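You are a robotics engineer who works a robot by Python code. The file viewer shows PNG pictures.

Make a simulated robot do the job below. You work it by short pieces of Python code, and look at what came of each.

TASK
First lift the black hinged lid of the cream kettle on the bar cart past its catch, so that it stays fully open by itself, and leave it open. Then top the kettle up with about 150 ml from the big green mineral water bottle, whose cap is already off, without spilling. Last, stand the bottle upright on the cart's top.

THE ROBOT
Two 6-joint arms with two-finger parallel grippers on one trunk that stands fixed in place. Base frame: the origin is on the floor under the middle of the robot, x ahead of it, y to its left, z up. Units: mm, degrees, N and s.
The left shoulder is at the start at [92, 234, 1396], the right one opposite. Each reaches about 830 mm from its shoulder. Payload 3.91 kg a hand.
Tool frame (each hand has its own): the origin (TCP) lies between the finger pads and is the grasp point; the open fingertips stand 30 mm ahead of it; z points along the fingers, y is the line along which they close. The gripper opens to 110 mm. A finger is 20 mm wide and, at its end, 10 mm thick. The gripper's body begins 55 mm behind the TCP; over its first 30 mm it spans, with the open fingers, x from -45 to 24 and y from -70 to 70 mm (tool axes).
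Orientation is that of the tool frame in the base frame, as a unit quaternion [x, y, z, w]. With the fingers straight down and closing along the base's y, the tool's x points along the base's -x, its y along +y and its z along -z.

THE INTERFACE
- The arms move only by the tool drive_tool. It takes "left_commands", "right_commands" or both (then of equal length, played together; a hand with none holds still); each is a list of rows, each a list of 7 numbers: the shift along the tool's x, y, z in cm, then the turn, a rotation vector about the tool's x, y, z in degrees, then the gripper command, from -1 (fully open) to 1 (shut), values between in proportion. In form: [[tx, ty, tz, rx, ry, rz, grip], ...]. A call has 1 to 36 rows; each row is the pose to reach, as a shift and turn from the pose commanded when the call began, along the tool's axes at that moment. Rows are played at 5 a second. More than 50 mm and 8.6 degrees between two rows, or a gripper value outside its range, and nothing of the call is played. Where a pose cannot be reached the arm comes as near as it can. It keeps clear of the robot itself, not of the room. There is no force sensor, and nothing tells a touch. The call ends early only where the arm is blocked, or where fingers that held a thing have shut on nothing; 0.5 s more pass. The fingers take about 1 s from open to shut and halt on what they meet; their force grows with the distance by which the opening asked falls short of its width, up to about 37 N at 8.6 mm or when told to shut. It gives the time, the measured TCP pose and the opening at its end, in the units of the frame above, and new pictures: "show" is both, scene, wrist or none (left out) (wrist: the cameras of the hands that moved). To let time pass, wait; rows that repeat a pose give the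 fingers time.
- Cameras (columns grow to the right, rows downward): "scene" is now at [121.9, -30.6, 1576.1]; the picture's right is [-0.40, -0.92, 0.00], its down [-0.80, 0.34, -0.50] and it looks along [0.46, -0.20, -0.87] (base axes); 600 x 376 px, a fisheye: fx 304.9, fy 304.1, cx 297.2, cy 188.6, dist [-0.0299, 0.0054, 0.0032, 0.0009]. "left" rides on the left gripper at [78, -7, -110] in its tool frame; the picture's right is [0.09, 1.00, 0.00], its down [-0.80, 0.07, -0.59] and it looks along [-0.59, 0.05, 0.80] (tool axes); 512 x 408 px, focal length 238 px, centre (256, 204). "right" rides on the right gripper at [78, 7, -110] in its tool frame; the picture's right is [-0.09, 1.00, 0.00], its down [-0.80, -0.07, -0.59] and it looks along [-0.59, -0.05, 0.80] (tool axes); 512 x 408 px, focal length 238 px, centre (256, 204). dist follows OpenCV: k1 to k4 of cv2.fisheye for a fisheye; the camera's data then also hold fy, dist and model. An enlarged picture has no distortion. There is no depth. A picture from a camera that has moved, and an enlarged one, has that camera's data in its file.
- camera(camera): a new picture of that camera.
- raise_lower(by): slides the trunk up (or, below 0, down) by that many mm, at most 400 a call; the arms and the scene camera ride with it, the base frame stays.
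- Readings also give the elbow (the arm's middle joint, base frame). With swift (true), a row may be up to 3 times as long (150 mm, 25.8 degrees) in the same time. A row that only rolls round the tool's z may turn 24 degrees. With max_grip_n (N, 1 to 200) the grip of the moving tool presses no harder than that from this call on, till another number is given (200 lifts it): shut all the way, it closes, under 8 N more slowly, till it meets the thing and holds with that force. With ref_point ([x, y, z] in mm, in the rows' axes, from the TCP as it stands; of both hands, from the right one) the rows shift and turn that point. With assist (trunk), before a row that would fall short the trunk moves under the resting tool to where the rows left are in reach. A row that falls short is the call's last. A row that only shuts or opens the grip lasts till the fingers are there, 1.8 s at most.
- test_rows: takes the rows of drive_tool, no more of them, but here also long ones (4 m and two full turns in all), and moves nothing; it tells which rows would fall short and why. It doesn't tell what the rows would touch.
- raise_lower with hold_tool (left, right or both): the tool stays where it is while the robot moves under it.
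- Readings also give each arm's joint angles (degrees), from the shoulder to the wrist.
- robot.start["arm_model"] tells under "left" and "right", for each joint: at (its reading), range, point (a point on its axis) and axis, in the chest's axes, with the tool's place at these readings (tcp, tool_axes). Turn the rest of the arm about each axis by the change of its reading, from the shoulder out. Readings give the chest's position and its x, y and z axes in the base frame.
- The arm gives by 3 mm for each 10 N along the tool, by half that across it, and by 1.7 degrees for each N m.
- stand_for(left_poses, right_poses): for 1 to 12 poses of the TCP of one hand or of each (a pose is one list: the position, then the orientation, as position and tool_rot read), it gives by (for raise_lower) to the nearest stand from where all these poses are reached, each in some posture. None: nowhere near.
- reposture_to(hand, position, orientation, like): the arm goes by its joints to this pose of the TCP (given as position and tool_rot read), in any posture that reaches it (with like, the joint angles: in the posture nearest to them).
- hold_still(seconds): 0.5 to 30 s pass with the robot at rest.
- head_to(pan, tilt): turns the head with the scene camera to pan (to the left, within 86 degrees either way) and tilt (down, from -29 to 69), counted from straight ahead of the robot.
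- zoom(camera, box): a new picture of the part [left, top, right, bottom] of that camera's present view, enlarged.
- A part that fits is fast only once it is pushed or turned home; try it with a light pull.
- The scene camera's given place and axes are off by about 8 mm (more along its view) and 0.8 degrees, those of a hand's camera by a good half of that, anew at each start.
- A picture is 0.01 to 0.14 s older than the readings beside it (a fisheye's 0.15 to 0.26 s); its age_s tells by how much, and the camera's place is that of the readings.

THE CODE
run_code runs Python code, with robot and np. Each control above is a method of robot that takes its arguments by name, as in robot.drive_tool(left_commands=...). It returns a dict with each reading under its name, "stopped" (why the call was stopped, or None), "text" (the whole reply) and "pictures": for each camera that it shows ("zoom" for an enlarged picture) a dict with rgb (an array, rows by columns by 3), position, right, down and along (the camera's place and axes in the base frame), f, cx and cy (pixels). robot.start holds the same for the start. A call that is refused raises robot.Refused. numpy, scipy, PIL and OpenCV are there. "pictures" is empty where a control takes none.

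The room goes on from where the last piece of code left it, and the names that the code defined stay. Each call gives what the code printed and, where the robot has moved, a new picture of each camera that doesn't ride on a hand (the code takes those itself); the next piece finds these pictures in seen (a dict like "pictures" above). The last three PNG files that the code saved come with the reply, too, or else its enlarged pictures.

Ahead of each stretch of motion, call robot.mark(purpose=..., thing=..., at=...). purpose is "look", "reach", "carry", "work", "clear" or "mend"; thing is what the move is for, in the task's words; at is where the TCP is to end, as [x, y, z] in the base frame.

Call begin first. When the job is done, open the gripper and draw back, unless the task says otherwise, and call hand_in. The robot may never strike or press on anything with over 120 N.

Request:
begin()

```text
The code runs in /workdir/runs/start0.
clock: 0.0
left_position: [641.3, 234.2, 1044.2]
left_tool_rot: [0.0, 1.0, 0.001, -0.002]
left_gripper_width: 110.0
left_joint angles: [45.7, 10.0, 0.0, 63.2, 11.8, -107.7, 6.8]
left_elbow: [357.4, 265.1, 1168.9]
right_position: [312.6, -375.6, 1378.4]
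right_tool_rot: [0.001, 1.0, 0.0, -0.001]
right_gripper_width: 109.9
right_joint angles: [26.6, 112.0, 0.0, 129.2, -56.3, 96.1, -137.3]
right_elbow: [85.0, -556.7, 1529.6]
trunk travel left (down, up): [-886.0, 54.0]
chest position: [4.8, -1.4, 1391.7]
chest axes: [[1.0, 0.0, -0.0037], [0.0, 1.0, 0.0013], [0.0037, -0.0013, 1.0]]
head pan, tilt: [-23.4, 59.9]
at 0 s; pictures: scene
```

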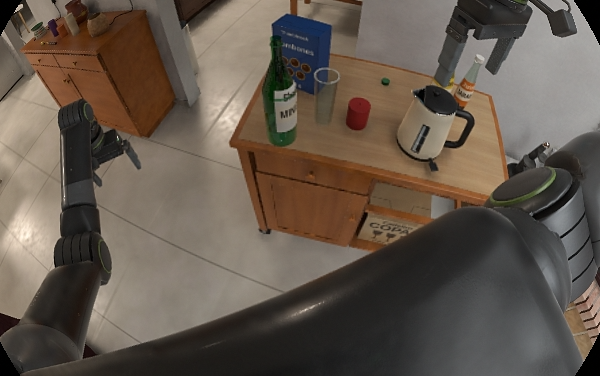

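```python
import json
from PIL import Image
print({k:(v if k not in('pictures','text') else None) for k,v in robot.start.items()})
p=robot.start['pictures']['scene']
print({k:v for k,v in p.items() if k!='rgb'})
Z={}
def zoom(cam,box,name):
    r=robot.zoom(camera=cam,box=box); p=r['pictures']['zoom']; Z[name]=p
    Image.fromarray(p['rgb']).save(name+'.png'); print(name,p['rgb'].shape,{k:v for k,v in p.items() if k!='rgb'})
    return p
zoom('scene',[220,0,520,220],'z0')
zoom('scene',[380,60,500,180],'z1')
zoom('scene',[230,25,350,155],'z2')
```

```text
{'stopped': None, 'text': None, 'clock': 0.0, 'left_position': [641.3, 234.2, 1044.2], 'left_tool_rot': [0.0, 1.0, 0.001, -0.002], 'left_gripper_width': 110.0, 'left_joint angles': [45.7, 10.0, 0.0, 63.2, 11.8, -107.7, 6.8], 'left_elbow': [357.4, 265.1, 1168.9], 'right_position': [312.6, -375.6, 1378.4], 'right_tool_rot': [0.001, 1.0, 0.0, -0.001], 'right_gripper_width': 109.9, 'right_joint angles': [26.6, 112.0, 0.0, 129.2, -56.3, 96.1, -137.3], 'right_elbow': [85.0, -556.7, 1529.6], 'trunk travel left (down, up)': [-886.0, 54.0], 'chest position': [4.8, -1.4, 1391.7], 'chest axes': [[1.0, 0.0, -0.0037], [0.0, 1.0, 0.0013], [0.0037, -0.0013, 1.0]], 'head pan, tilt': [-23.4, 59.9], 'pictures': None, 'arm_model': {'left': {'at': [45.68, 9.96, 0.0, 63.19, 11.82, -107.66, 6.83], 'range': [[-66.0, 170.0], [-23.0, 147.0], [0.0, 0.0], [2.0, 144.0], [-164.0, 164.0], [-115.0, 115.0], [-172.0, 172.0]], 'point': [[74.8, 166.8, 0.3], [87.2, 235.5, 5.3], [162.4, 245.7, -67.3], [351.7, 266.2, -222.7], [445.9, 259.0, -212.6], [632.0, 236.7, -151.6], [632.4, 236.6, -206.6]], 'axis': [[0.0009, -0.9692, -0.2462], [0.6961, -0.1761, 0.696], [0.0, 0.0, 0.0], [-0.0537, -0.9795, -0.1942], [-0.9442, 0.1131, -0.3095], [-0.1191, -0.9929, 0.0005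], [-0.0063, 0.0013, 1.0]], 'slides': [False, False, False, False, False, False, False], 'tcp': [633.2, 236.5, -341.6], 'tool_axes': [[-1.0, 0.0001, -0.0063], [0.0002, 1.0, -0.0013], [0.0063, -0.0013, -1.0]]}, 'right': {'at': [26.59, 111.98, 0.0, 129.25, -56.29, 96.12, -137.3], 'range': [[-66.0, 170.0], [-23.0, 147.0], [0.0, 0.0], [2.0, 144.0], [-164.0, 164.0], [-115.0, 115.0], [-172.0, 172.0]], 'point': [[74.8, -163.2, 0.7], [82.6, -232.8, 2.6], [76.2, -330.5, 40.5], [79.1, -556.2, 137.9], [157.2, -506.5, 159.2], [301.1, -373.5, 180.8], [301.4, -373.6, 125.8]], 'axis': [[-0.0009, -0.9686, 0.2486], [-0.8926, -0.1113, -0.4369], [0.0, 0.0, 0.0], [-0.4467, 0.3495, 0.8236], [0.7299, 0.6748, 0.1095], [-0.6784, 0.7347, -0.0058], [0.0061, -0.0023, -1.0]], 'slides': [False, False, False, False, False, False, False], 'tcp': [302.3, -373.9, -9.2], 'tool_axes': [[-1.0, -0.0003, -0.0061], [-0.0003, 1.0, -0.0023], [0.0061, -0.0023, -1.0]]}}}
{'position': array([ 121.9,  -30.6, 1576.1]), 'right': array([-3.978e-01, -9.175e-01,  3.000e-04]), 'down': array([-0.796 ,  0.3449, -0.4974]), 'along': array([ 0.4563, -0.1981, -0.8675]), 'f': 304.9, 'cx': 297.2, 'cy': 188.6, 'fy': 304.1, 'dist': array([-0.0299,  0.0054,  0.0032,  0.0009]), 'model': 'fisheye', 'age_s': 0.176}
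z0 (600, 600, 3) {'position': array([ 121.9,  -30.6, 1576.1]), 'right': array([-3.978e-01, -9.175e-01,  3.000e-04]), 'down': array([-0.796 ,  0.3449, -0.4974]), 'along': array([ 0.4563, -0.1981, -0.8675]), 'f': 417.6, 'cx': 127.1, 'cy': 473.2, 'age_s': 0.176}
z1 (600, 600, 3) {'position': array([ 121.9,  -30.6, 1576.1]), 'right': array([-3.978e-01, -9.175e-01,  3.000e-04]), 'down': array([-0.796 ,  0.3449, -0.4974]), 'along': array([ 0.4563, -0.1981, -0.8675]), 'f': 1015.1, 'cx': -283.6, 'cy': 595.5, 'age_s': 0.176}
z2 (600, 600, 3) {'position': array([ 121.9,  -30.6, 1576.1]), 'right': array([-3.978e-01, -9.175e-01,  3.000e-04]), 'down': array([-0.796 ,  0.3449, -0.4974]), 'along': array([ 0.4563, -0.1981, -0.8675]), 'f': 1188.4, 'cx': 332.8, 'cy': 731.5, 'age_s': 0.176}
at 0 s; pictures: z0.png, z1.png, z2.png
```

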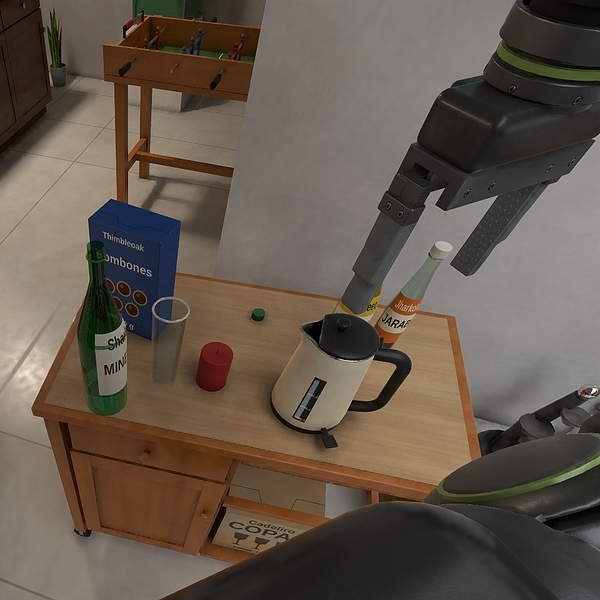

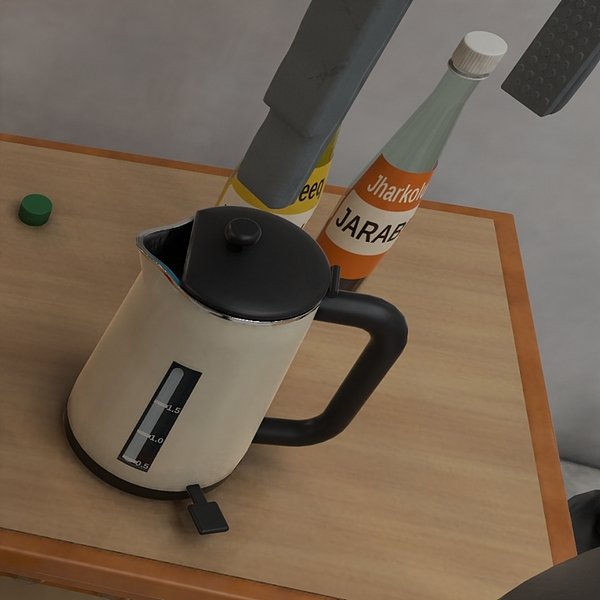

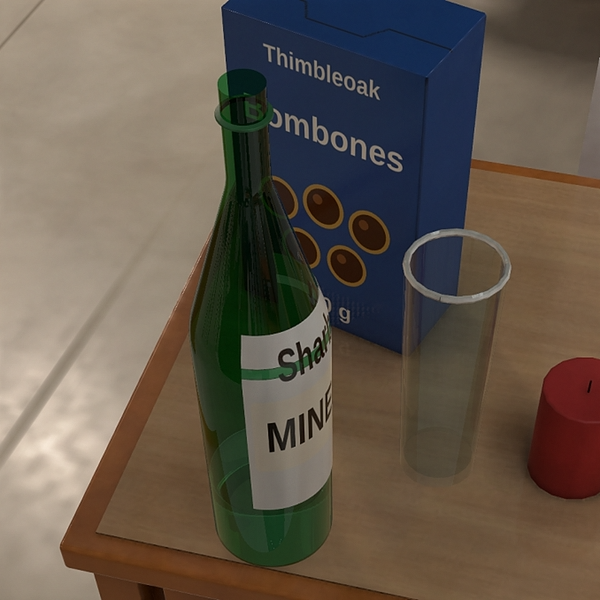

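```python
def cam(c,name):
    r=robot.camera(camera=c); p=r['pictures'][c]; Z[name]=p
    Image.fromarray(p['rgb']).save(name+'.png'); print(name,p['rgb'].shape,{k:v for k,v in p.items() if k!='rgb'})
    return p
cam('left','l0');cam('right','r0')
```

```text
l0 (408, 512, 3) {'position': array([ 563.7,  226.6, 1154.6]), 'right': array([-0.088 ,  0.9961,  0.0011]), 'down': array([0.802 , 0.0702, 0.5932]), 'along': array([ 0.5908,  0.0531, -0.8051]), 'f': 238.2, 'cx': 256.0, 'cy': 204.0, 'age_s': 0.053}
r0 (408, 512, 3) {'position': array([ 234.3, -370.6, 1489.4]), 'right': array([ 8.690e-02,  9.962e-01, -2.000e-04]), 'down': array([ 0.8015, -0.0698,  0.5939]), 'along': array([ 0.5917, -0.0518, -0.8045]), 'f': 238.2, 'cx': 256.0, 'cy': 204.0, 'age_s': 0.021}
at 0 s; pictures: l0.png, r0.png
```

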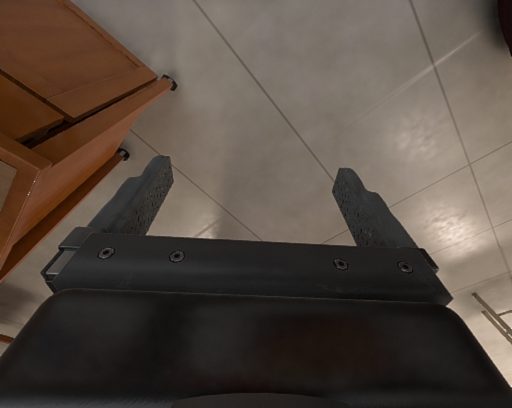

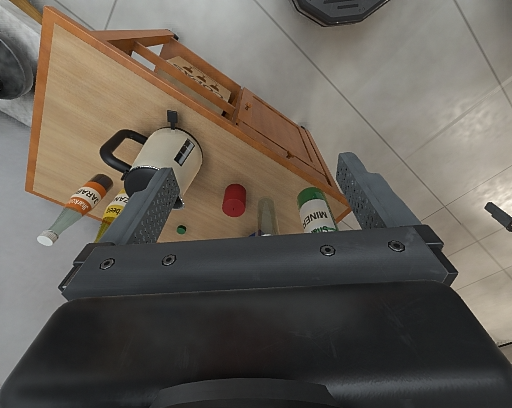

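```python
zoom('right',[0,0,260,260],'r1')
zoom('right',[90,100,220,230],'r2')
zoom('right',[210,110,370,270],'r3')
```

```text
r1 (408, 512, 3) {'position': array([ 234.3, -370.6, 1489.4]), 'right': array([ 8.690e-02,  9.962e-01, -2.000e-04]), 'down': array([ 0.8015, -0.0698,  0.5939]), 'along': array([ 0.5917, -0.0518, -0.8045]), 'f': 373.8, 'cx': 401.7, 'cy': 320.1, 'age_s': 0.021}
r2 (408, 512, 3) {'position': array([ 234.3, -370.6, 1489.4]), 'right': array([ 8.690e-02,  9.962e-01, -2.000e-04]), 'down': array([ 0.8015, -0.0698,  0.5939]), 'along': array([ 0.5917, -0.0518, -0.8045]), 'f': 747.7, 'cx': 573.0, 'cy': 326.4, 'age_s': 0.021}
r3 (408, 512, 3) {'position': array([ 234.3, -370.6, 1489.4]), 'right': array([ 8.690e-02,  9.962e-01, -2.000e-04]), 'down': array([ 0.8015, -0.0698,  0.5939]), 'along': array([ 0.5917, -0.0518, -0.8045]), 'f': 607.5, 'cx': 169.3, 'cy': 239.7, 'age_s': 0.021}
at 0 s; pictures: r1.png, r2.png, r3.png
```

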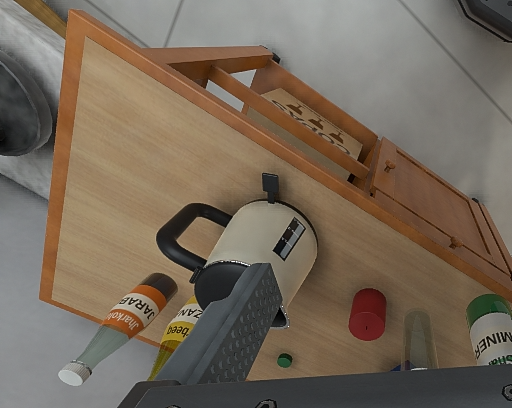

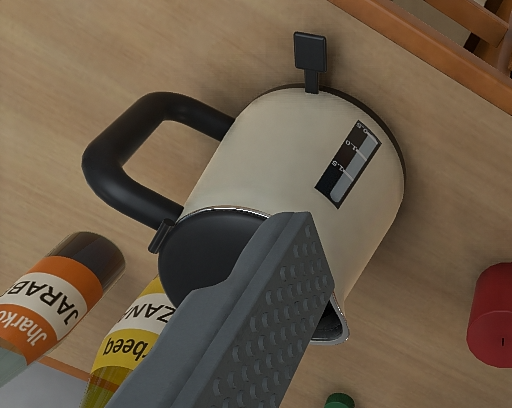

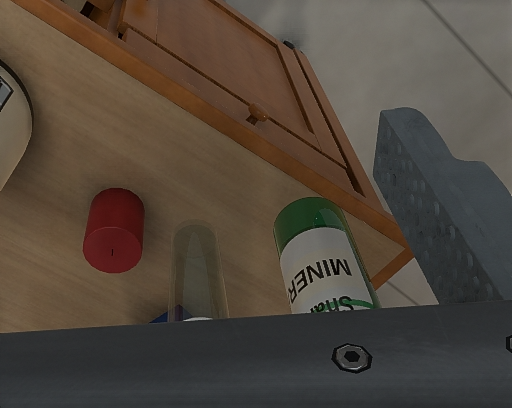

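```python
def ray(p,u,v):
    if isinstance(p,str): p=Z[p]
    x=(u-p['cx'])/p['f']; y=(v-p['cy'])/p.get('fy',p['f'])
    if p.get('model')=='fisheye':
        import cv2
        K=np.array([[p['f'],0,p['cx']],[0,p['fy'],p['cy']],[0,0,1.]])
        x,y=cv2.fisheye.undistortPoints(np.array([[[u,v]]],float),K,np.array(p['dist']))[0,0]
    d=p['right']*x+p['down']*y+p['along']
    return np.array(p['position'],float),d/np.linalg.norm(d)
def tri(*obs):
    A=np.zeros((3,3));b=np.zeros(3);rs=[]
    for o in obs:
        c,d=ray(*o);M=np.eye(3)-np.outer(d,d);A+=M;b+=M@c;rs.append((c,M))
    X=np.linalg.solve(A,b)
    return X.round(1),[round(float(np.linalg.norm(M@(X-c))),1) for c,M in rs]
def onz(p,u,v,z):
    c,d=ray(p,u,v);return (c+d*(z-c[2])/d[2]).round(1)
def proj(p,X):
    if isinstance(p,str): p=Z[p]
    d=np.array(X,float)-p['position'];z=d@p['along']
    return np.stack([p['cx']+p['f']*(d@p['right'])/z,p['cy']+p['f']*(d@p['down'])/z],-1)
print('switch',tri(('z1',209,517),('r2',310,50)))
print('hinge',tri(('z1',336,280),('r2',159,236)))
print('spout',tri(('z1',138,238),('r2',347,340)))
print('greencap',tri(('z1',36,204),('r1',285,361)))
print('candle wick',tri(('z2',589,391),('r3',112,250)))
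print('corner far right',tri(('z1',513,214),('r1',39,298)))
print('corner near left',tri(('z2',61,546),('r3',414,252)))
print('jarabe cap',tri(('z1',485,44),('r1',70,377)))
```

```text
switch (array([ 393.8, -594.9,  878.4]), [1.5, 1.5])
hinge (array([ 460. , -668.7, 1050.3]), [1.7, 1.7])
spout (array([ 561.1, -569.8, 1043.1]), [0.6, 0.6])
greencap (array([ 794.4, -686.9,  859.4]), [3.3, 3.3])
candle wick (array([ 659.3, -475.1,  924.7]), [0.4, 0.4])
corner far right (array([  578.6, -1120.2,   868.7]), [4.0, 4.0])
corner near left (array([783.6, -71.6, 804.9]), [4.6, 4.6])
jarabe cap (array([ 584.5, -886.7, 1101.5]), [3.3, 3.3])
at 0 s; pictures: none, as the robot has not moved
```

```python
for n,(p,u,v) in dict(bottle=('z2',273,522),glass=('z2',436,458),candle=('z2',573,467),cNL=('z0',33,410),cFR=('z0',455,315),cNR=('r1',68,10),boxbase=('z2',402,353),cFRr=('r1',39,298),cNLr=('r3',414,252),bottle_r=('r3',310,228)).items():
    print(n,onz(p,u,v,850),onz(p,u,v,830))
zoom('scene',[405,72,470,127],'z3')
zoom('scene',[255,28,305,78],'z4')
zoom('scene',[250,75,320,150],'z5')
```

```text
bottle [ 696.1 -228.7  850. ] [ 711.9 -234.1  830. ]
glass [ 705.2 -375.   850. ] [ 721.3 -384.5  830. ]
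candle [ 652.6 -472.3  850. ] [ 667.2 -484.4  830. ]
cNL [732.6 -70.5 850. ] [749.5 -71.6 830. ]
cFR [  598.4 -1152.8   850. ] [  611.5 -1183.7   830. ]
cNR [ 160. -806.  850.] [ 157.6 -819.6  830. ]
boxbase [ 825.1 -400.7  850. ] [ 844.4 -410.9  830. ]
cFRr [  584.7 -1143.2   850. ] [  595.6 -1167.4   830. ]
cNLr [753.  -89.8 850. ] [769.2 -81.  830. ]
bottle_r [ 701.6 -229.3  850. ] [ 716.2 -224.9  830. ]
z3 (600, 600, 3) {'position': array([ 121.9,  -30.6, 1576.1]), 'right': array([-3.978e-01, -9.175e-01,  3.000e-04]), 'down': array([-0.796 ,  0.3449, -0.4974]), 'along': array([ 0.4563, -0.1981, -0.8675]), 'f': 1929.6, 'cx': -726.9, 'cy': 957.1, 'age_s': 0.176}
z4 (600, 600, 3) {'position': array([ 121.9,  -30.6, 1576.1]), 'right': array([-3.978e-01, -9.175e-01,  3.000e-04]), 'down': array([-0.796 ,  0.3449, -0.4974]), 'along': array([ 0.4563, -0.1981, -0.8675]), 'f': 2238.2, 'cx': 441.8, 'cy': 1392.3, 'age_s': 0.176}
z5 (600, 600, 3) {'position': array([ 121.9,  -30.6, 1576.1]), 'right': array([-3.978e-01, -9.175e-01,  3.000e-04]), 'down': array([-0.796 ,  0.3449, -0.4974]), 'along': array([ 0.4563, -0.1981, -0.8675]), 'f': 2223.4, 'cx': 395.2, 'cy': 883.9, 'age_s': 0.176}
at 0 s; pictures: z3.png, z4.png, z5.png
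```

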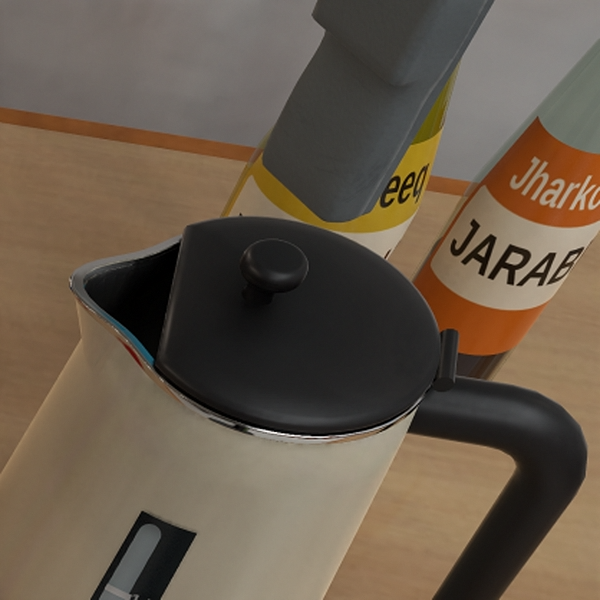

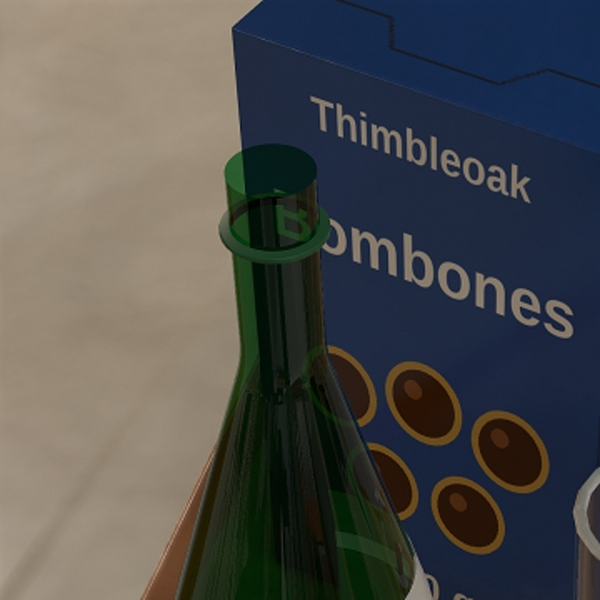

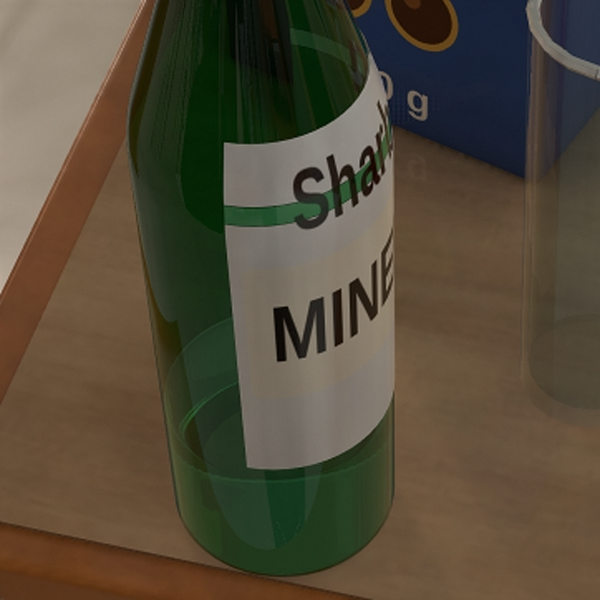

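```python
zoom('scene',[400,118,440,158],'z6')
zoom('right',[160,130,205,175],'r4')
zoom('right',[285,180,345,240],'r5')
```

```text
z6 (600, 600, 3) {'position': array([ 121.9,  -30.6, 1576.1]), 'right': array([-3.978e-01, -9.175e-01,  3.000e-04]), 'down': array([-0.796 ,  0.3449, -0.4974]), 'along': array([ 0.4563, -0.1981, -0.8675]), 'f': 2238.2, 'cx': -678.2, 'cy': 706.8, 'age_s': 0.176}
r4 (408, 512, 3) {'position': array([ 234.3, -370.6, 1489.4]), 'right': array([ 8.690e-02,  9.962e-01, -2.000e-04]), 'down': array([ 0.8015, -0.0698,  0.5939]), 'along': array([ 0.5917, -0.0518, -0.8045]), 'f': 2160.0, 'cx': 922.4, 'cy': 670.9, 'age_s': 0.021}
r5 (408, 512, 3) {'position': array([ 234.3, -370.6, 1489.4]), 'right': array([ 8.690e-02,  9.962e-01, -2.000e-04]), 'down': array([ 0.8015, -0.0698,  0.5939]), 'along': array([ 0.5917, -0.0518, -0.8045]), 'f': 1620.0, 'cx': -145.2, 'cy': 163.2, 'age_s': 0.021}
at 0 s; pictures: z6.png, r4.png, r5.png
```

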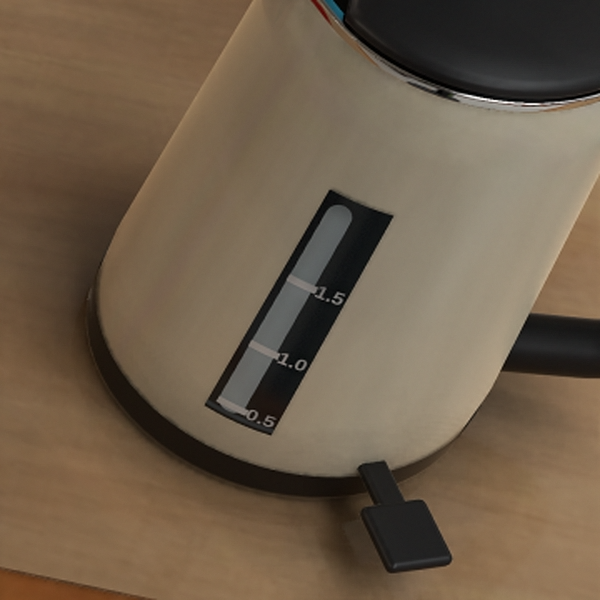

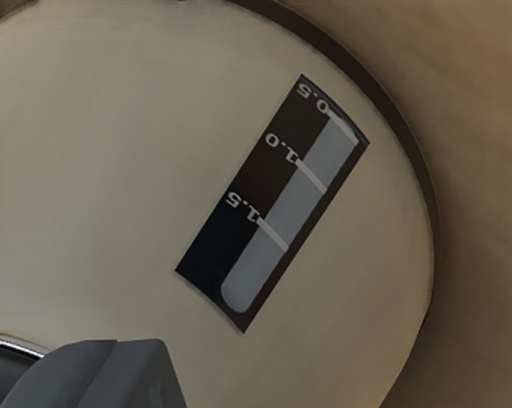

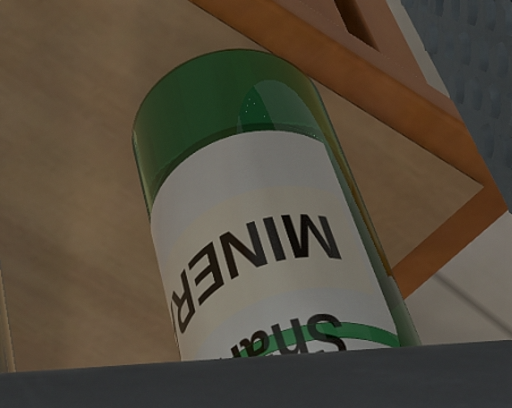

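```python
from scipy.spatial.transform import Rotation as R
from scipy.optimize import least_squares
np.set_printoptions(suppress=True,precision=3,linewidth=160)
def onplane(p,u,v,P,n):
    c,d=ray(p,u,v);return c+d*((np.array(P)-c)@n)/(d@n)
H=np.array([460,-668.7,1050.3]); d=np.array([.714,.700,0]); a=np.array([-.700,.714,0]); up=np.array([0,0,1.])
for n,(u,v) in dict(knobtop=(276,259),knobbase=(258,297),hinge=(448,359),spout=(71,282),frontmid=(171,294)).items():
    X=onplane('z3',u,v,H,a);print(n,X,(X-H)@d,X[2]-H[2])
print(onz('z3',241,264,1075),onz('z3',308,266,1075))
print('front corners',onz('z3',186,226,1050),onz('z3',157,362,1050))
print('hinge ends',onz('z3',450,334,1050),onz('z3',446,384,1050))
AM=robot.start['arm_model']
chest=np.array(robot.start['chest position']); CA=np.array(robot.start['chest axes']).T
def fk(q,side='right',dz=0,full=False):
    m=AM[side];Rm=np.eye(3);t=np.zeros(3);pts=[]
    for i in range(7):
        ax=np.array(m['axis'][i]);p=np.array(m['point'][i])
        pts.append(CA@(Rm@p+t)+chest+[0,0,dz])
        if i==2: continue
        Ri=R.from_rotvec(ax/np.linalg.norm(ax)*np.radians(q[i]-m['at'][i])).as_matrix()
        t=t+Rm@(p-Ri@p);Rm=Rm@Ri
    P=CA@(Rm@np.array(m['tcp'])+t)+chest+[0,0,dz];T=CA@Rm@np.array(m['tool_axes']).T
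    return (P,T,pts) if full else (P,T)
idx=[0,1,3,4,5,6]
def ik(P,T,q0,side='right',dz=0):
    rg=np.array(AM[side]['range'])[idx]
    def f(x):
        q=np.zeros(7);q[idx]=x;p,t=fk(q,side,dz)
        return np.r_[p-P,200*R.from_matrix(t@T.T).as_rotvec()]
    s=least_squares(f,np.clip(np.array(q0,float)[idx],rg[:,0]+.1,rg[:,1]-.1),bounds=(rg[:,0],rg[:,1]))
    q=np.zeros(7);q[idx]=s.x;return q,np.linalg.norm(s.fun)
q0=robot.start['right_joint angles'];print(fk(q0))
def lidpose(th,phi,K=(88,22),back=22):
    t=np.radians(th);n=np.cos(t)*up-np.sin(t)*d;r=np.cos(t)*d+np.sin(t)*up
    b=np.cos(np.radians(phi))*n+np.sin(np.radians(phi))*r
    z=-b;y=a/np.linalg.norm(a);x=np.cross(y,z)
    return H+K[0]*r+K[1]*n+back*b,np.c_[x,y,z]
for phi in (15,30,45):
    q=q0
    for th in (0,30,60,90,105):
        P,T=lidpose(th,phi);q,e=ik(P,T,q);print(phi,th,P.round(),q.round(),round(e,1),fk(q,full=True)[2][3].round())
```

```text
knobtop [ 514.722 -615.051 1073.756] 76.62582298220607 23.456402297959812
knobbase [ 513.981 -615.777 1055.979] 75.5885394792009 5.67918994519755
hinge [ 461.554 -667.176 1050.462] 2.1761316080802278 0.16208330233280321
spout [ 561.697 -568.997 1041.409] 142.4031077489969 -8.890677950818144
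frontmid [ 535.293 -594.883 1047.586] 105.43149425842307 -2.714263823802412
[ 516.8 -599.7 1075. ] [ 505.8 -622.2 1075. ]
front corners [ 563.4 -621.8 1050. ] [ 504.8 -564.7 1050. ]
hinge ends [ 472.3 -677.6 1050. ] [ 451.6 -658.1 1050. ]
(array([ 307.303, -375.398, 1381.125]), array([[-1.   ,  0.001,  0.003],
       [ 0.001,  1.   , -0.001],
       [-0.003, -0.001, -1.   ]]))
15 0 [ 527. -603. 1094.] [   7.   66.    0.  103. -127.   95. -172.] 197.0 [ 130. -553. 1253.]
15 30 [ 502. -627. 1135.] [ -66.  139.    0.   74. -164.  -35. -106.] 49.8 [ 256. -494. 1534.]
15 60 [ 467. -662. 1153.] [ -66.  126.    0.   70. -148.  -51. -125.] 56.1 [ 191. -538. 1516.]
15 90 [ 429. -699. 1144.] [ -66.  113.    0.   71. -134.  -62. -137.] 105.5 [ 122. -566. 1491.]
15 105 [ 413. -715. 1130.] [ -66.  108.    0.   73. -128.  -67. -140.] 139.7 [  93. -573. 1479.]
30 0 [ 531. -599. 1091.] [  17.   58.    0.   96. -130.  114. -172.] 215.7 [ 178. -527. 1224.]
30 30 [ 507. -623. 1135.] [ -66.  147.    0.   91.  -97.    5. -172.] 101.8 [ 287. -464. 1541.]
30 60 [ 470. -659. 1157.] [ -66.  131.    0.   68. -160.  -47. -113.] 39.8 [ 216. -523. 1524.]
30 90 [ 431. -697. 1149.] [ -66.  117.    0.   68. -142.  -58. -132.] 79.9 [ 142. -560. 1499.]
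30 105 [ 413. -714. 1135.] [ -66.  111.    0.   70. -136.  -62. -137.] 111.8 [ 110. -569. 1486.]
45 0 [ 534. -596. 1088.] [  17.   57.    0.   94. -132.  115. -172.] 238.3 [ 178. -523. 1217.]
45 30 [ 511. -619. 1135.] [ -64.  147.    0.   93.  -99.   15. -172.] 112.0 [ 286. -461. 1547.]
45 60 [ 474. -655. 1159.] [ -66.  134.    0.   69. -164.  -42. -110.] 44.6 [ 232. -512. 1528.]
45 90 [ 433. -695. 1154.] [ -66.  121.    0.   66. -152.  -54. -125.] 57.8 [ 165. -551. 1507.]
45 105 [ 415. -713. 1141.] [ -66.  115.    0.   68. -144.  -58. -133.] 86.1 [ 130. -564. 1494.]
at 0 s; pictures: none, as the robot has not moved
```

```python
rng=np.random.default_rng(0)
def allik(P,T,side='right',dz=0,n=25):
    rg=np.array(AM[side]['range']);S=[]
    for i in range(n):
        q,e=ik(P,T,rng.uniform(rg[:,0],rg[:,1]),side,dz)
        if e<1 and not any(np.abs(q-s).max()<3 for s in S):S.append(q)
    return S
F=np.diag([-1,-1,1.])
import time;t0=time.time()
for flip in (0,1):
  for phi in (0,20):
    for th in (0,50,100):
        P,T=lidpose(th,phi,K=(76,20))
        if flip:T=T@F
        print(flip,phi,th,[s.round().astype(int).tolist() for s in allik(P,T,n=12)])
print(time.time()-t0)
```

```text
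0 0 0 [[32, 55, 0, 57, -133, 100, 117], [32, 55, 0, 57, 47, -100, -63]]
0 0 50 [[16, 70, 0, 43, -65, 83, 91], [16, 70, 0, 43, 115, -83, -89]]
0 0 100 []
0 20 0 [[39, 47, 0, 52, 20, -109, -66], [39, 47, 0, 52, -160, 109, 114]]
0 20 50 [[18, 71, 0, 54, -86, 85, 106], [18, 71, 0, 54, 94, -85, -74]]
0 20 100 []
1 0 0 [[32, 55, 0, 57, 47, -100, 117], [32, 55, 0, 57, -133, 100, -63]]
1 0 50 [[16, 70, 0, 43, 115, -83, 91], [16, 70, 0, 43, -65, 83, -89]]
1 0 100 []
1 20 0 [[39, 47, 0, 52, 20, -109, 114], [39, 47, 0, 52, -160, 109, -66]]
1 20 50 [[18, 71, 0, 54, 94, -85, 106], [18, 71, 0, 54, -86, 85, -74]]
1 20 100 []
4.185720443725586
at 0 s; pictures: none, as the robot has not moved
```

```python
for dz in (0,-80,-160,-240):
  for phi in (10,20,30,40):
    q=[39,47,0,52,-160,109,-66];out=[]
    for th in (0,25,50,75,90,105):
        P,T=lidpose(th,phi,K=(76,20));T=T@F
        q,e=ik(P,T,q,dz=dz);out.append((th,q[idx].round().astype(int).tolist(),round(e)))
    print(dz,phi,out[0],out[3],out[4],out[5])
```

```text
0 10 (0, [36, 51, 55, -146, 106, -64], 0) (75, [27, 67, 14, -59, 98, -107], 0) (90, [24, 65, 7, -45, 103, -113], 22) (105, [18, 62, 7, -28, 105, -113], 47)
0 20 (0, [39, 47, 52, -160, 109, -66], 0) (75, [17, 70, 32, -60, 89, -97], 0) (90, [27, 67, 7, -56, 101, -112], 11) (105, [20, 65, 7, -38, 103, -114], 36)
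0 30 (0, [39, 46, 55, -164, 112, -66], 24) (75, [15, 73, 42, -67, 86, -89], 0) (90, [28, 69, 12, -64, 99, -109], 0) (105, [23, 67, 7, -48, 102, -114], 24)
0 40 (0, [37, 46, 58, -164, 114, -65], 57) (75, [15, 74, 48, -77, 85, -82], 0) (90, [17, 72, 32, -64, 90, -97], 0) (105, [27, 69, 7, -60, 100, -113], 12)
-80 10 (0, [40, 55, 60, -144, 115, -63], 1) (75, [16, 76, 34, -45, 93, -94], 0) (90, [30, 71, 7, -46, 108, -106], 5) (105, [23, 68, 7, -28, 109, -106], 25)
-80 20 (0, [44, 51, 55, -159, 115, -68], 16) (75, [14, 79, 41, -53, 89, -88], 0) (90, [22, 74, 21, -47, 101, -100], 0) (105, [25, 70, 7, -38, 108, -107], 17)
-80 30 (0, [44, 49, 55, -164, 115, -70], 33) (75, [15, 80, 47, -62, 88, -82], 0) (90, [16, 77, 32, -50, 94, -94], 0) (105, [29, 72, 7, -50, 107, -107], 8)
-80 40 (0, [41, 50, 59, -164, 115, -69], 63) (75, [17, 81, 52, -73, 90, -76], 0) (90, [14, 80, 40, -57, 91, -89], 0) (105, [27, 74, 14, -56, 104, -103], 0)
-160 10 (0, [42, 62, 65, -135, 115, -61], 32) (75, [16, 83, 39, -41, 93, -86], 0) (90, [21, 78, 24, -34, 102, -94], 0) (105, [28, 73, 7, -28, 112, -99], 9)
-160 20 (0, [59, 53, 40, -164, 115, -76], 46) (75, [17, 85, 43, -50, 93, -82], 0) (90, [18, 81, 31, -39, 99, -90], 0) (105, [31, 76, 7, -40, 112, -99], 4)
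-160 30 (0, [52, 53, 51, -164, 115, -74], 62) (75, [21, 86, 47, -62, 94, -76], 0) (90, [18, 84, 36, -46, 96, -87], 0) (105, [28, 78, 15, -45, 108, -97], 0)
-160 40 (0, [46, 54, 60, -164, 115, -74], 86) (75, [26, 85, 50, -74, 98, -72], 0) (90, [19, 86, 41, -56, 96, -82], 0) (105, [21, 82, 27, -47, 102, -92], 0)
-240 10 (0, [44, 70, 71, -126, 115, -58], 59) (75, [25, 88, 38, -44, 98, -78], 0) (90, [23, 84, 28, -31, 102, -85], 0) (105, [36, 79, 7, -31, 114, -91], 0)
-240 20 (0, [71, 56, 32, -164, 115, -81], 69) (75, [75, 80, 2, -104, 115, -94], 20) (90, [26, 87, 31, -41, 102, -83], 0) (105, [32, 82, 15, -35, 110, -89], 0)
-240 30 (0, [62, 56, 46, -164, 115, -79], 89) (75, [82, 79, 2, -120, 115, -95], 23) (90, [68, 82, 2, -94, 115, -95], 14) (105, [47, 83, 7, -60, 115, -92], 4)
-240 40 (0, [53, 57, 60, -164, 115, -79], 111) (75, [87, 77, 2, -135, 115, -95], 25) (90, [76, 81, 2, -111, 115, -96], 17) (105, [32, 87, 25, -51, 107, -85], 0)
at 0 s; pictures: none, as the robot has not moved
```

```python
from scipy.spatial.transform import Slerp
CMD=[np.array(robot.start['right_position'],float),R.from_quat(robot.start['right_tool_rot']).as_matrix()]
def g_of(w): return float(np.clip(1-2*w/110,-1,1))
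def torows(poses,grips):
    P0,T0=CMD;rows=[]
    if np.isscalar(grips):grips=[grips]*len(poses)
    for (P,T),g in zip(poses,grips):
        rows.append([*(T0.T@(P-P0)/10),*np.degrees(R.from_matrix(T0.T@T).as_rotvec()),g])
    return [[float(x) for x in r] for r in rows]
def steps(poses):
    pr=CMD;m=[0,0]
    for p in poses:
        m[0]=max(m[0],np.linalg.norm(p[0]-pr[0]));m[1]=max(m[1],np.degrees(R.from_matrix(pr[1].T@p[1]).magnitude()));pr=p
    return np.round(m,1)
def ease(n,k=.25):
    t=(np.arange(n)+.5)/n;v=np.minimum(1,np.minimum(t,1-t)/k);s=np.cumsum(v);return s/s[-1]
def line(A,B,n,k=.25):
    rv=R.from_matrix(A[1].T@B[1]).as_rotvec()
    return [(A[0]+(B[0]-A[0])*s,A[1]@R.from_rotvec(rv*s).as_matrix()) for s in ease(n,k)]
def test(poses,grips=0):
    print('steps',steps(poses));r=robot.test_rows(right_commands=torows(poses,grips));print(r['text']);return r
LAST=robot.start
def drive(poses,grips,**kw):
    global LAST
    r=robot.drive_tool(right_commands=torows(poses,grips),**kw);LAST=r
    if r['stopped'] is None: CMD[0],CMD[1]=np.array(poses[-1][0],float),poses[-1][1].copy()
    else: print('STOPPED',r['text'])
    Pm=np.array(r['right_position']);Tm=R.from_quat(r['right_tool_rot']).as_matrix()
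    print('t',r['clock'],'pos',Pm,'err',(Pm-poses[-1][0]).round(1),np.degrees(R.from_matrix(Tm@poses[-1][1].T).as_rotvec()).round(2),'w',r['right_gripper_width'],'q',r['right_joint angles'],'chest',r.get('chest position'))
    return r
def meas(): return np.array(LAST['right_position']),R.from_quat(LAST['right_tool_rot']).as_matrix()
d=d/np.linalg.norm(d);a=np.cross(up,d)
P,T=lidpose(0,15,K=(76,20),back=22+60);T=T@F
path=line(CMD,(P,T),22,.22);print(P,T)
r=test(path,g_of(55))
q=q0
for p in path[::3]:
    q,e=ik(*p,q);print(q.round(),round(e,1))
```

```text
[ 529.424 -600.637 1149.506] [[ 0.69   0.7   -0.185]
 [ 0.676 -0.714 -0.181]
 [-0.259  0.    -0.966]]
steps [22.6  7.9]
right hand would fall short: row 14, 15, 16, 17, 18, 19, 20, 21, 22 (row 14: joint 2 at its end (1 is at the shoulder); short by 23.0 mm and 8.0 degrees; another posture of the arm reaches the last pose; with assist the robot looks for a place from which the rows are in reach)
[  20.  119.    0.  128.  -55.   89. -141.] 0.0
[  13.  119.    0.  126.  -60.   85. -133.] 0.0
[  -6.  129.    0.  119.  -62.   69. -119.] 0.0
[ -25.  139.    0.  109.  -56.   55. -106.] 0.0
[-42. 147.   0.  96. -45.  47. -95.] 4.3
[-52. 147.   0.  85. -35.  43. -85.] 33.2
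[-61. 147.   0.  76. -23.  40. -77.] 63.6
[-64. 147.   0.  73. -18.  39. -75.] 75.2
at 0 s; pictures: scene
```

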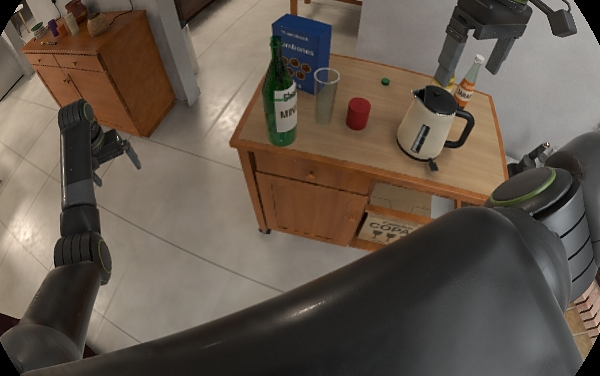

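```python
for phi in (10,12,15):
    P,T=lidpose(0,phi,K=(76,20),back=22+55);T=T@F
    print(phi,ik(P,T,[38,52,0,55,-150,110,-65]))
P,T=lidpose(0,10,K=(76,20),back=22+55);T=T@F
q1,e=ik(P,T,[38,52,0,55,-150,110,-65])
for s in np.linspace(0,1,9):
    p,t,pts=fk(np.array(q0)*(1-s)+q1*s,full=True);print(p.round(),t[:,2].round(2),pts[3].round())
```

```text
10 (array([  39.733,   52.889,    0.   ,   58.625, -145.665,  112.558,  -63.335]), np.float64(1.800921073014121e-11))
12 (array([  40.63 ,   51.745,    0.   ,   58.025, -148.804,  113.465,  -63.914]), np.float64(2.721227829377068e-13))
15 (array([  41.931,   50.028,    0.   ,   56.974, -153.527,  114.627,  -64.866]), np.float64(4.1235079735996216e-13))
[ 307. -375. 1381.] [ 0. -0. -1.] [  84. -558. 1529.]
[ 364. -414. 1390.] [ 0.16  0.01 -0.99] [ 105. -571. 1491.]
[ 412. -457. 1392.] [ 0.27 -0.01 -0.96] [ 127. -577. 1453.]
[ 452. -503. 1380.] [ 0.32 -0.03 -0.95] [ 152. -578. 1416.]
[ 483. -547. 1355.] [ 0.33 -0.07 -0.94] [ 177. -573. 1380.]
[ 505. -582. 1315.] [ 0.28 -0.1  -0.95] [ 204. -562. 1345.]
[ 519. -605. 1264.] [ 0.18 -0.12 -0.98] [ 230. -545. 1313.]
[ 525. -614. 1206.] [ 0.05 -0.12 -0.99] [ 256. -522. 1284.]
[ 524. -606. 1146.] [-0.12 -0.12 -0.98] [ 281. -494. 1258.]
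at 0 s; pictures: none, as the robot has not moved
```

```python
robot.mark(purpose='reach',thing='black hinged lid of the cream kettle',at=P.round().tolist())
r=robot.reposture_to(hand='right',position=P.tolist(),orientation=R.from_matrix(T).as_quat().tolist(),like=q1.tolist());LAST=r
print(r['text']);CMD[0],CMD[1]=P.copy(),T.copy()
POSE={'r0':(np.array(robot.start['right_position']),R.from_quat(robot.start['right_tool_rot']).as_matrix()),'a0':meas()}
cam('right','a0')
zoom('right',[160,20,360,220],'a1')
zoom('scene',[380,40,500,180],'s1')
```

```text
clock: 3.3
left_position: [641.4, 234.0, 1044.2]
left_tool_rot: [0.0, 1.0, 0.001, -0.002]
left_gripper_width: 110.0
left_joint angles: [45.6, 10.0, 0.0, 63.6, 11.8, -107.9, 6.9]
left_elbow: [357.4, 265.1, 1168.9]
right_position: [525.4, -607.4, 1145.6]
right_tool_rot: [0.922, 0.377, -0.08, 0.034]
right_gripper_width: 109.9
right_joint angles: [38.4, 53.8, 0.0, 61.5, -143.9, 113.4, -61.9]
right_elbow: [274.4, -500.4, 1257.9]
trunk travel left (down, up): [-886.0, 54.0]
chest position: [6.9, -2.2, 1392.5]
chest axes: [[1.0, 0.0, -0.0046], [0.0, 1.0, 0.0016], [0.0046, -0.0016, 1.0]]
head pan, tilt: [-23.4, 59.9]
a0 (408, 512, 3) {'position': array([ 597.1, -544.7, 1241.6]), 'right': array([ 0.635, -0.773,  0.017]), 'down': array([-0.541, -0.429,  0.724]), 'along': array([-0.552, -0.468, -0.69 ]), 'f': 238.2, 'cx': 256.0, 'cy': 204.0, 'age_s': 0.031}
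a1 (408, 512, 3) {'position': array([ 597.1, -544.7, 1241.6]), 'right': array([ 0.635, -0.773,  0.017]), 'down': array([-0.541, -0.429,  0.724]), 'along': array([-0.552, -0.468, -0.69 ]), 'f': 486.0, 'cx': 247.8, 'cy': 375.4, 'age_s': 0.031}
s1 (600, 600, 3) {'position': array([ 123.4,  -31.1, 1575.7]), 'right': array([-0.398, -0.917,  0.   ]), 'down': array([-0.796,  0.345, -0.497]), 'along': array([ 0.455, -0.198, -0.868]), 'f': 951.1, 'cx': -260.2, 'cy': 627.4, 'age_s': 0.186}
at 3 s; pictures: scene, a0.png, a1.png, s1.png
```

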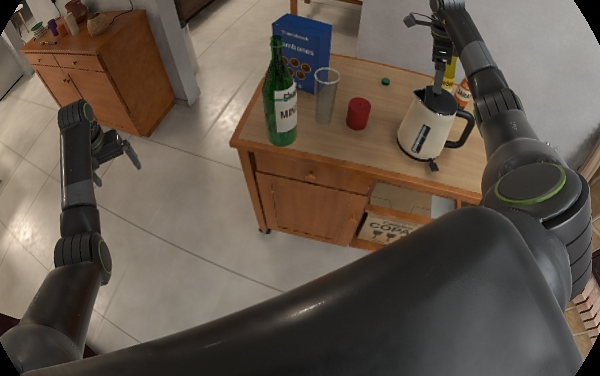

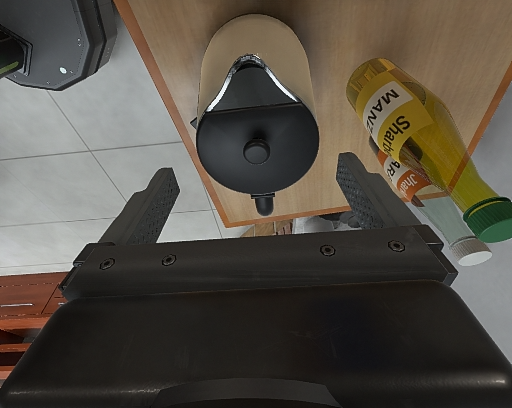

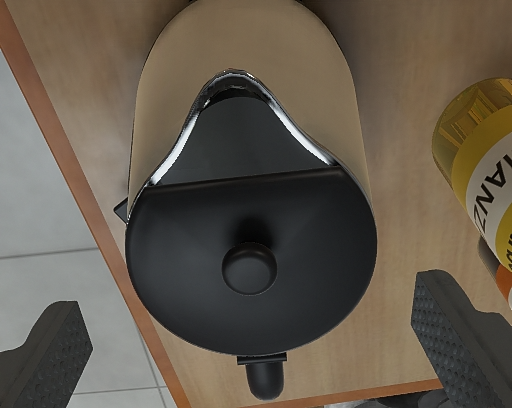

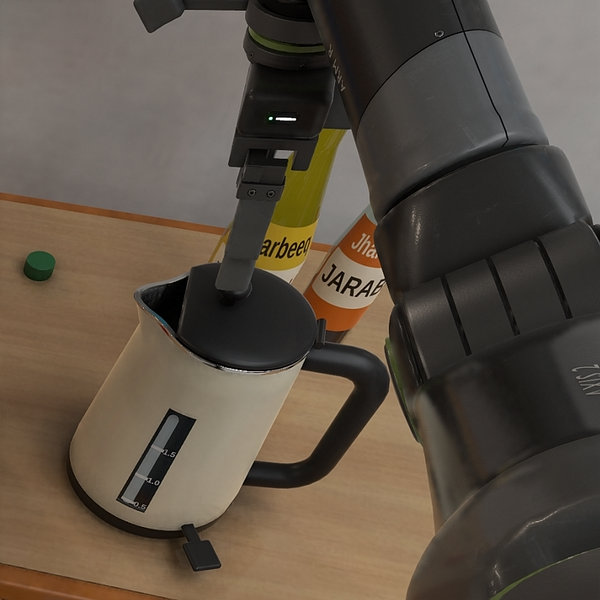

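```python
zoom('right',[215,125,305,220],'a2')
zoom('right',[140,150,240,235],'a3')
zoom('right',[315,135,385,195],'a4')
```

```text
a2 (408, 512, 3) {'position': array([ 597.1, -544.7, 1241.6]), 'right': array([ 0.635, -0.773,  0.017]), 'down': array([-0.541, -0.429,  0.724]), 'along': array([-0.552, -0.468, -0.69 ]), 'f': 1023.2, 'cx': 238.8, 'cy': 339.3, 'age_s': 0.031}
a3 (408, 512, 3) {'position': array([ 597.1, -544.7, 1241.6]), 'right': array([ 0.635, -0.773,  0.017]), 'down': array([-0.541, -0.429,  0.724]), 'along': array([-0.552, -0.468, -0.69 ]), 'f': 1143.5, 'cx': 572.8, 'cy': 259.2, 'age_s': 0.031}
a4 (408, 512, 3) {'position': array([ 597.1, -544.7, 1241.6]), 'right': array([ 0.635, -0.773,  0.017]), 'down': array([-0.541, -0.429,  0.724]), 'along': array([-0.552, -0.468, -0.69 ]), 'f': 1620.0, 'cx': -383.2, 'cy': 469.2, 'age_s': 0.031}
at 3 s; pictures: a2.png, a3.png, a4.png
```

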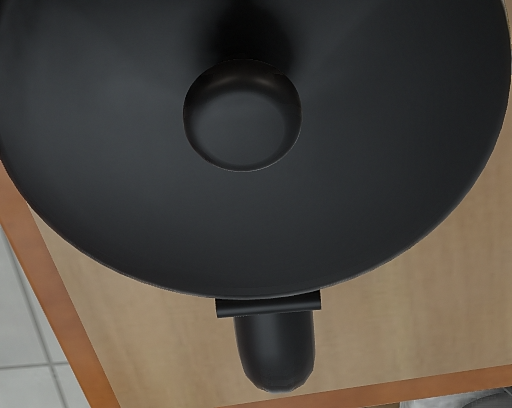

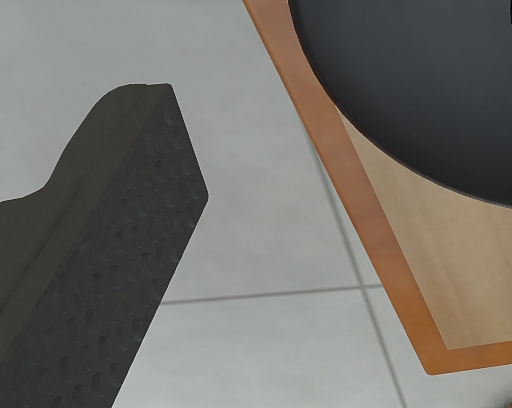

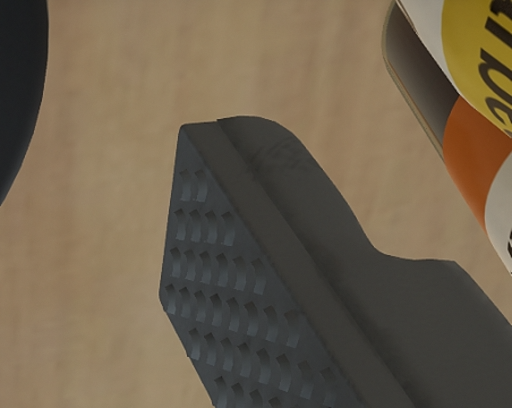

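```python
zoom('scene',[415,55,465,110],'s2')
zoom('scene',[222,118,272,168],'s3')
zoom('right',[410,180,512,280],'a5')
```

```text
s2 (600, 600, 3) {'position': array([ 123.4,  -31.1, 1575.7]), 'right': array([-0.398, -0.917,  0.   ]), 'down': array([-0.796,  0.345, -0.497]), 'along': array([ 0.455, -0.198, -0.868]), 'f': 2238.2, 'cx': -927.7, 'cy': 1218.8, 'age_s': 0.186}
s3 (600, 600, 3) {'position': array([ 123.4,  -31.1, 1575.7]), 'right': array([-0.398, -0.917,  0.   ]), 'down': array([-0.796,  0.345, -0.497]), 'along': array([ 0.455, -0.198, -0.868]), 'f': 2238.2, 'cx': 680.8, 'cy': 646.8, 'age_s': 0.186}
a5 (408, 512, 3) {'position': array([ 597.1, -544.7, 1241.6]), 'right': array([ 0.635, -0.773,  0.017]), 'down': array([-0.541, -0.429,  0.724]), 'along': array([-0.552, -0.468, -0.69 ]), 'f': 972.0, 'cx': -532.5, 'cy': 97.9, 'age_s': 0.031}
at 3 s; pictures: s2.png, s3.png, a5.png
```

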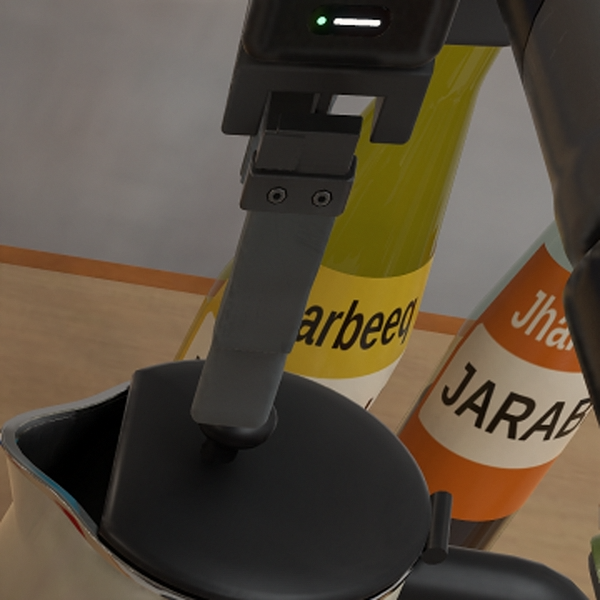

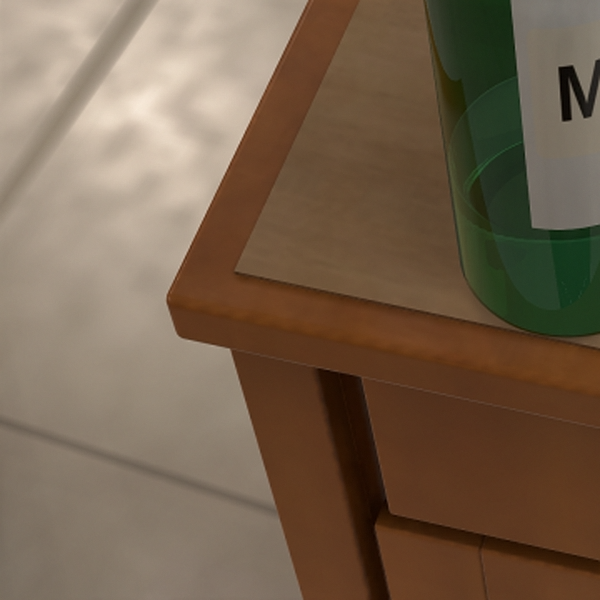

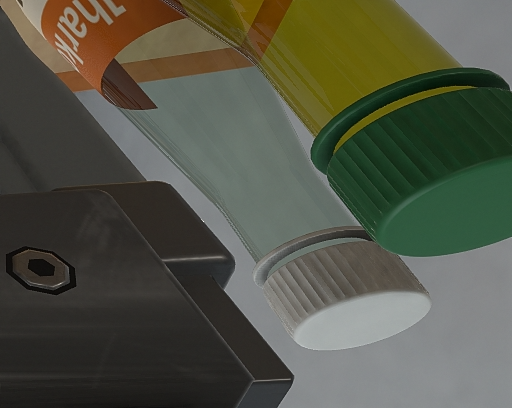

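```python
OBS={
'knob':[('z3',274.5,265),('a2',242,115)],
'hfar':[('z3',450,336),('a2',320.5,295),('r2',152,250)],
'hnear':[('z3',445.5,383),('a2',216.5,303),('r2',167,222)],
'lidfar':[('z3',186,226),('a1',342,169)],
'lidnear':[('z3',157,362),('a1',143,188)],
'spout':[('z3',70,282),('a1',229,70),('r2',347,341)],
'NR':[('a3',447,350),('r1',85,37)],
'FR':[('z1',494,219),('r1',53,299)],
'NL':[('s3',234,272),('z2',97,533),('r5',484,186)],
'jar':[('z1',486,43),('r1',70,378),('a5',362,320)],
'sw':[('z6',409,533),('r2',310,51)],
'gcap':[('z1',36,204),('r1',285,361)],
'wick':[('z2',589,392),('r3',112,249)],
'g1':[('z6',330,190),('r4',245,333)],'g2':[('z6',393,214),('r4',175,270)],'g3':[('z6',205,406),('r4',370,143)],'g4':[('z6',271,435),('r4',302,74)],
}
CAL={'s':np.zeros(6),'h':np.zeros(6)}
def kind(n): return 's' if Z[n]['rgb'].shape[1]==600 else 'h'
def corr(n,cal=None):
    p=dict(Z[n]);c=(cal or CAL)[kind(n)]
    M=np.c_[p['right'],p['down'],p['along']];u_,_,v_=np.linalg.svd(M);M=u_@v_
    p['position']=p['position']+M@c[3:];M=M@R.from_rotvec(np.radians(c[:3])).as_matrix()
    p['right'],p['down'],p['along']=M.T;return p
names=list(OBS)
TIPS=[('a3',171,85,(1,-1)),('a3',209,198,(-1,-1)),('a4',181,125,(1,1)),('a4',159,298,(-1,1))]
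def res(x):
    cal={'s':x[:6],'h':x[6:12]};fw,fz,fy=x[12:15];X=dict(zip(names,x[15:].reshape(-1,3)));out=[]
    C={n:corr(n,cal) for n in {o[0] for v in OBS.values() for o in v}|{'a3','a4','s2'}}
    def e(n,u,v,P,s=.6):
        c,dd=ray(C[n],u,v);w=P-c;return np.cross(dd,w)/np.hypot(s,np.linalg.norm(w)*.001)
    for n in names:
        for o in OBS[n]: out.append(e(*o,X[n]))
    Pm,Tm=POSE['a0']
    for n,u,v,s in TIPS: out.append(e(n,u,v,Pm+Tm@[s[0]*fw,s[1]*fy,fz],.4))
    out.append(e('s2',228,424,Pm+Tm@[0,-64,29],1.5))
    out+= [x[:3]/.5,x[3:6]/[4,4,7],x[6:9]/.3,x[9:12]/[2.5,2.5,4],[(fw-10)/1.5,(fz-30)/1,(fy-55)/.5]]
    out.append([(X['NR'][2]-X['FR'][2])/.5,(X['NR'][2]-X['NL'][2])/.5,(X['hfar'][2]-X['hnear'][2])/.3,(X['lidfar'][2]-X['lidnear'][2])/.5,(X['NL']-X['NR'])@(X['FR']-X['NR'])/900/1])
    return np.concatenate(out)
x0=np.r_[np.zeros(12),10,30,55,np.concatenate([tri(*OBS[n])[0] for n in names])]
s=least_squares(res,x0,loss='soft_l1');x=s.x;CAL={'s':x[:6],'h':x[6:12]};X=dict(zip(names,x[15:].reshape(-1,3)))
print(CAL,x[12:15],np.sqrt(np.mean(s.fun**2)),np.abs(s.fun).max())
sd=np.sqrt(np.diag(np.linalg.inv(s.jac.T@s.jac)))[15:].reshape(-1,3)
for n,v in zip(names,sd):print(n,X[n].round(1),v.round(1))
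```

```text
{'s': array([ 0.029,  0.032,  0.75 ,  0.055, -2.866, -3.581]), 'h': array([-0.166, -0.312,  0.097,  2.736, -0.825, -5.183])} [ 9.621 29.682 55.604] 0.40281745029548294 1.5620269891371084
knob [ 512.2 -621.2 1070.2] [0.9 1.  1.8]
hfar [ 469.2 -684.  1047.1] [0.8 0.9 1.5]
hnear [ 449.2 -664.3 1047. ] [0.8 0.8 1.5]
lidfar [ 561.7 -629.7 1048.4] [0.9 1.1 1.8]
lidnear [ 504.  -571.1 1048.4] [0.9 0.8 1.8]
spout [ 559.9 -572.9 1043.6] [0.8 1.  2.2]
NR [ 185.  -802.   850.9] [1.7 1.6 2.9]
FR [  587.2 -1125.1   850.9] [2.4 3.3 2.9]
NL [ 747.1 -102.6  850.9] [2.3 2.2 2.9]
jar [ 575.6 -883.4 1109.3] [1.5 2.2 1.6]
sw [ 391.9 -597.3  877.9] [1.8 2.4 4.8]
gcap [ 787.2 -687.7  866.9] [5.9 4.3 6.8]
wick [ 653.4 -475.4  931.8] [3.1 1.8 4.2]
g1 [ 474.5 -566.4  996.9] [2.1 2.2 3.9]
g2 [ 455.8 -578.8  997.3] [2.1 2.3 4. ]
g3 [ 470.7 -556.4  885.7] [2.1 2.1 4.5]
g4 [ 448.1 -570.8  886.3] [2.  2.2 4.6]
at 3 s; pictures: none, as the robot has not moved
```

```python
H=(X['hfar']+X['hnear'])/2;d=np.array([1,1,0])/2**.5;a=np.cross(up,d);KN=((X['knob']-H)@d,X['knob'][2]-H[2]);print(H,KN)
def lp(th,back=22,phi=None):
    P,T=lidpose(th,12+.38*th if phi is None else phi,K=KN,back=back);return P,T@F
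down=line(CMD,lp(0),7,.35)
r=test(down+[lp(t) for t in range(5,116,5)],0)
robot.mark(purpose='reach',thing='black hinged lid of the cream kettle',at=lp(0)[0].round().tolist())
gr=[g_of(w) for w in (90,70,55,45,40,40,40)]
drive(down+[lp(0)],gr+[1],max_grip_n=10)
cam('right','b0');zoom('scene',[405,62,475,132],'s4')
```

```text
[ 459.199 -674.128 1047.05 ] (np.float64(74.87147718785874), np.float64(23.19667322397845))
steps [12.1  3.1]
right hand would fall short: row 28, 29, 30 (row 28: the arm is stretched; short by 4.0 mm and 2.0 degrees; the last pose is in reach with the trunk moved by -150.0 mm; with assist the robot looks for a place from which the rows are in reach)
t 9.8 pos [ 515.1 -616.2 1091.4] err [-0.3  1.8 -0.4] [0.27 0.3  0.14] w 23.5 q [35.3, 51.1, 0.0, 56.9, -147.6, 107.1, -64.9] chest [6.2, -1.3, 1390.3]
b0 (408, 512, 3) {'position': array([ 590.6, -551.6, 1181.8]), 'right': array([ 0.645, -0.764,  0.014]), 'down': array([-0.514, -0.42 ,  0.748]), 'along': array([-0.566, -0.489, -0.663]), 'f': 238.2, 'cx': 256.0, 'cy': 204.0, 'age_s': 0.03}
s4 (600, 600, 3) {'position': array([ 122.9,  -29.9, 1575.8]), 'right': array([-0.398, -0.917,  0.001]), 'down': array([-0.796,  0.345, -0.497]), 'along': array([ 0.456, -0.198, -0.868]), 'f': 1726.2, 'cx': -648.8, 'cy': 916.0, 'age_s': 0.186}
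at 10 s; pictures: scene, b0.png, s4.png
```

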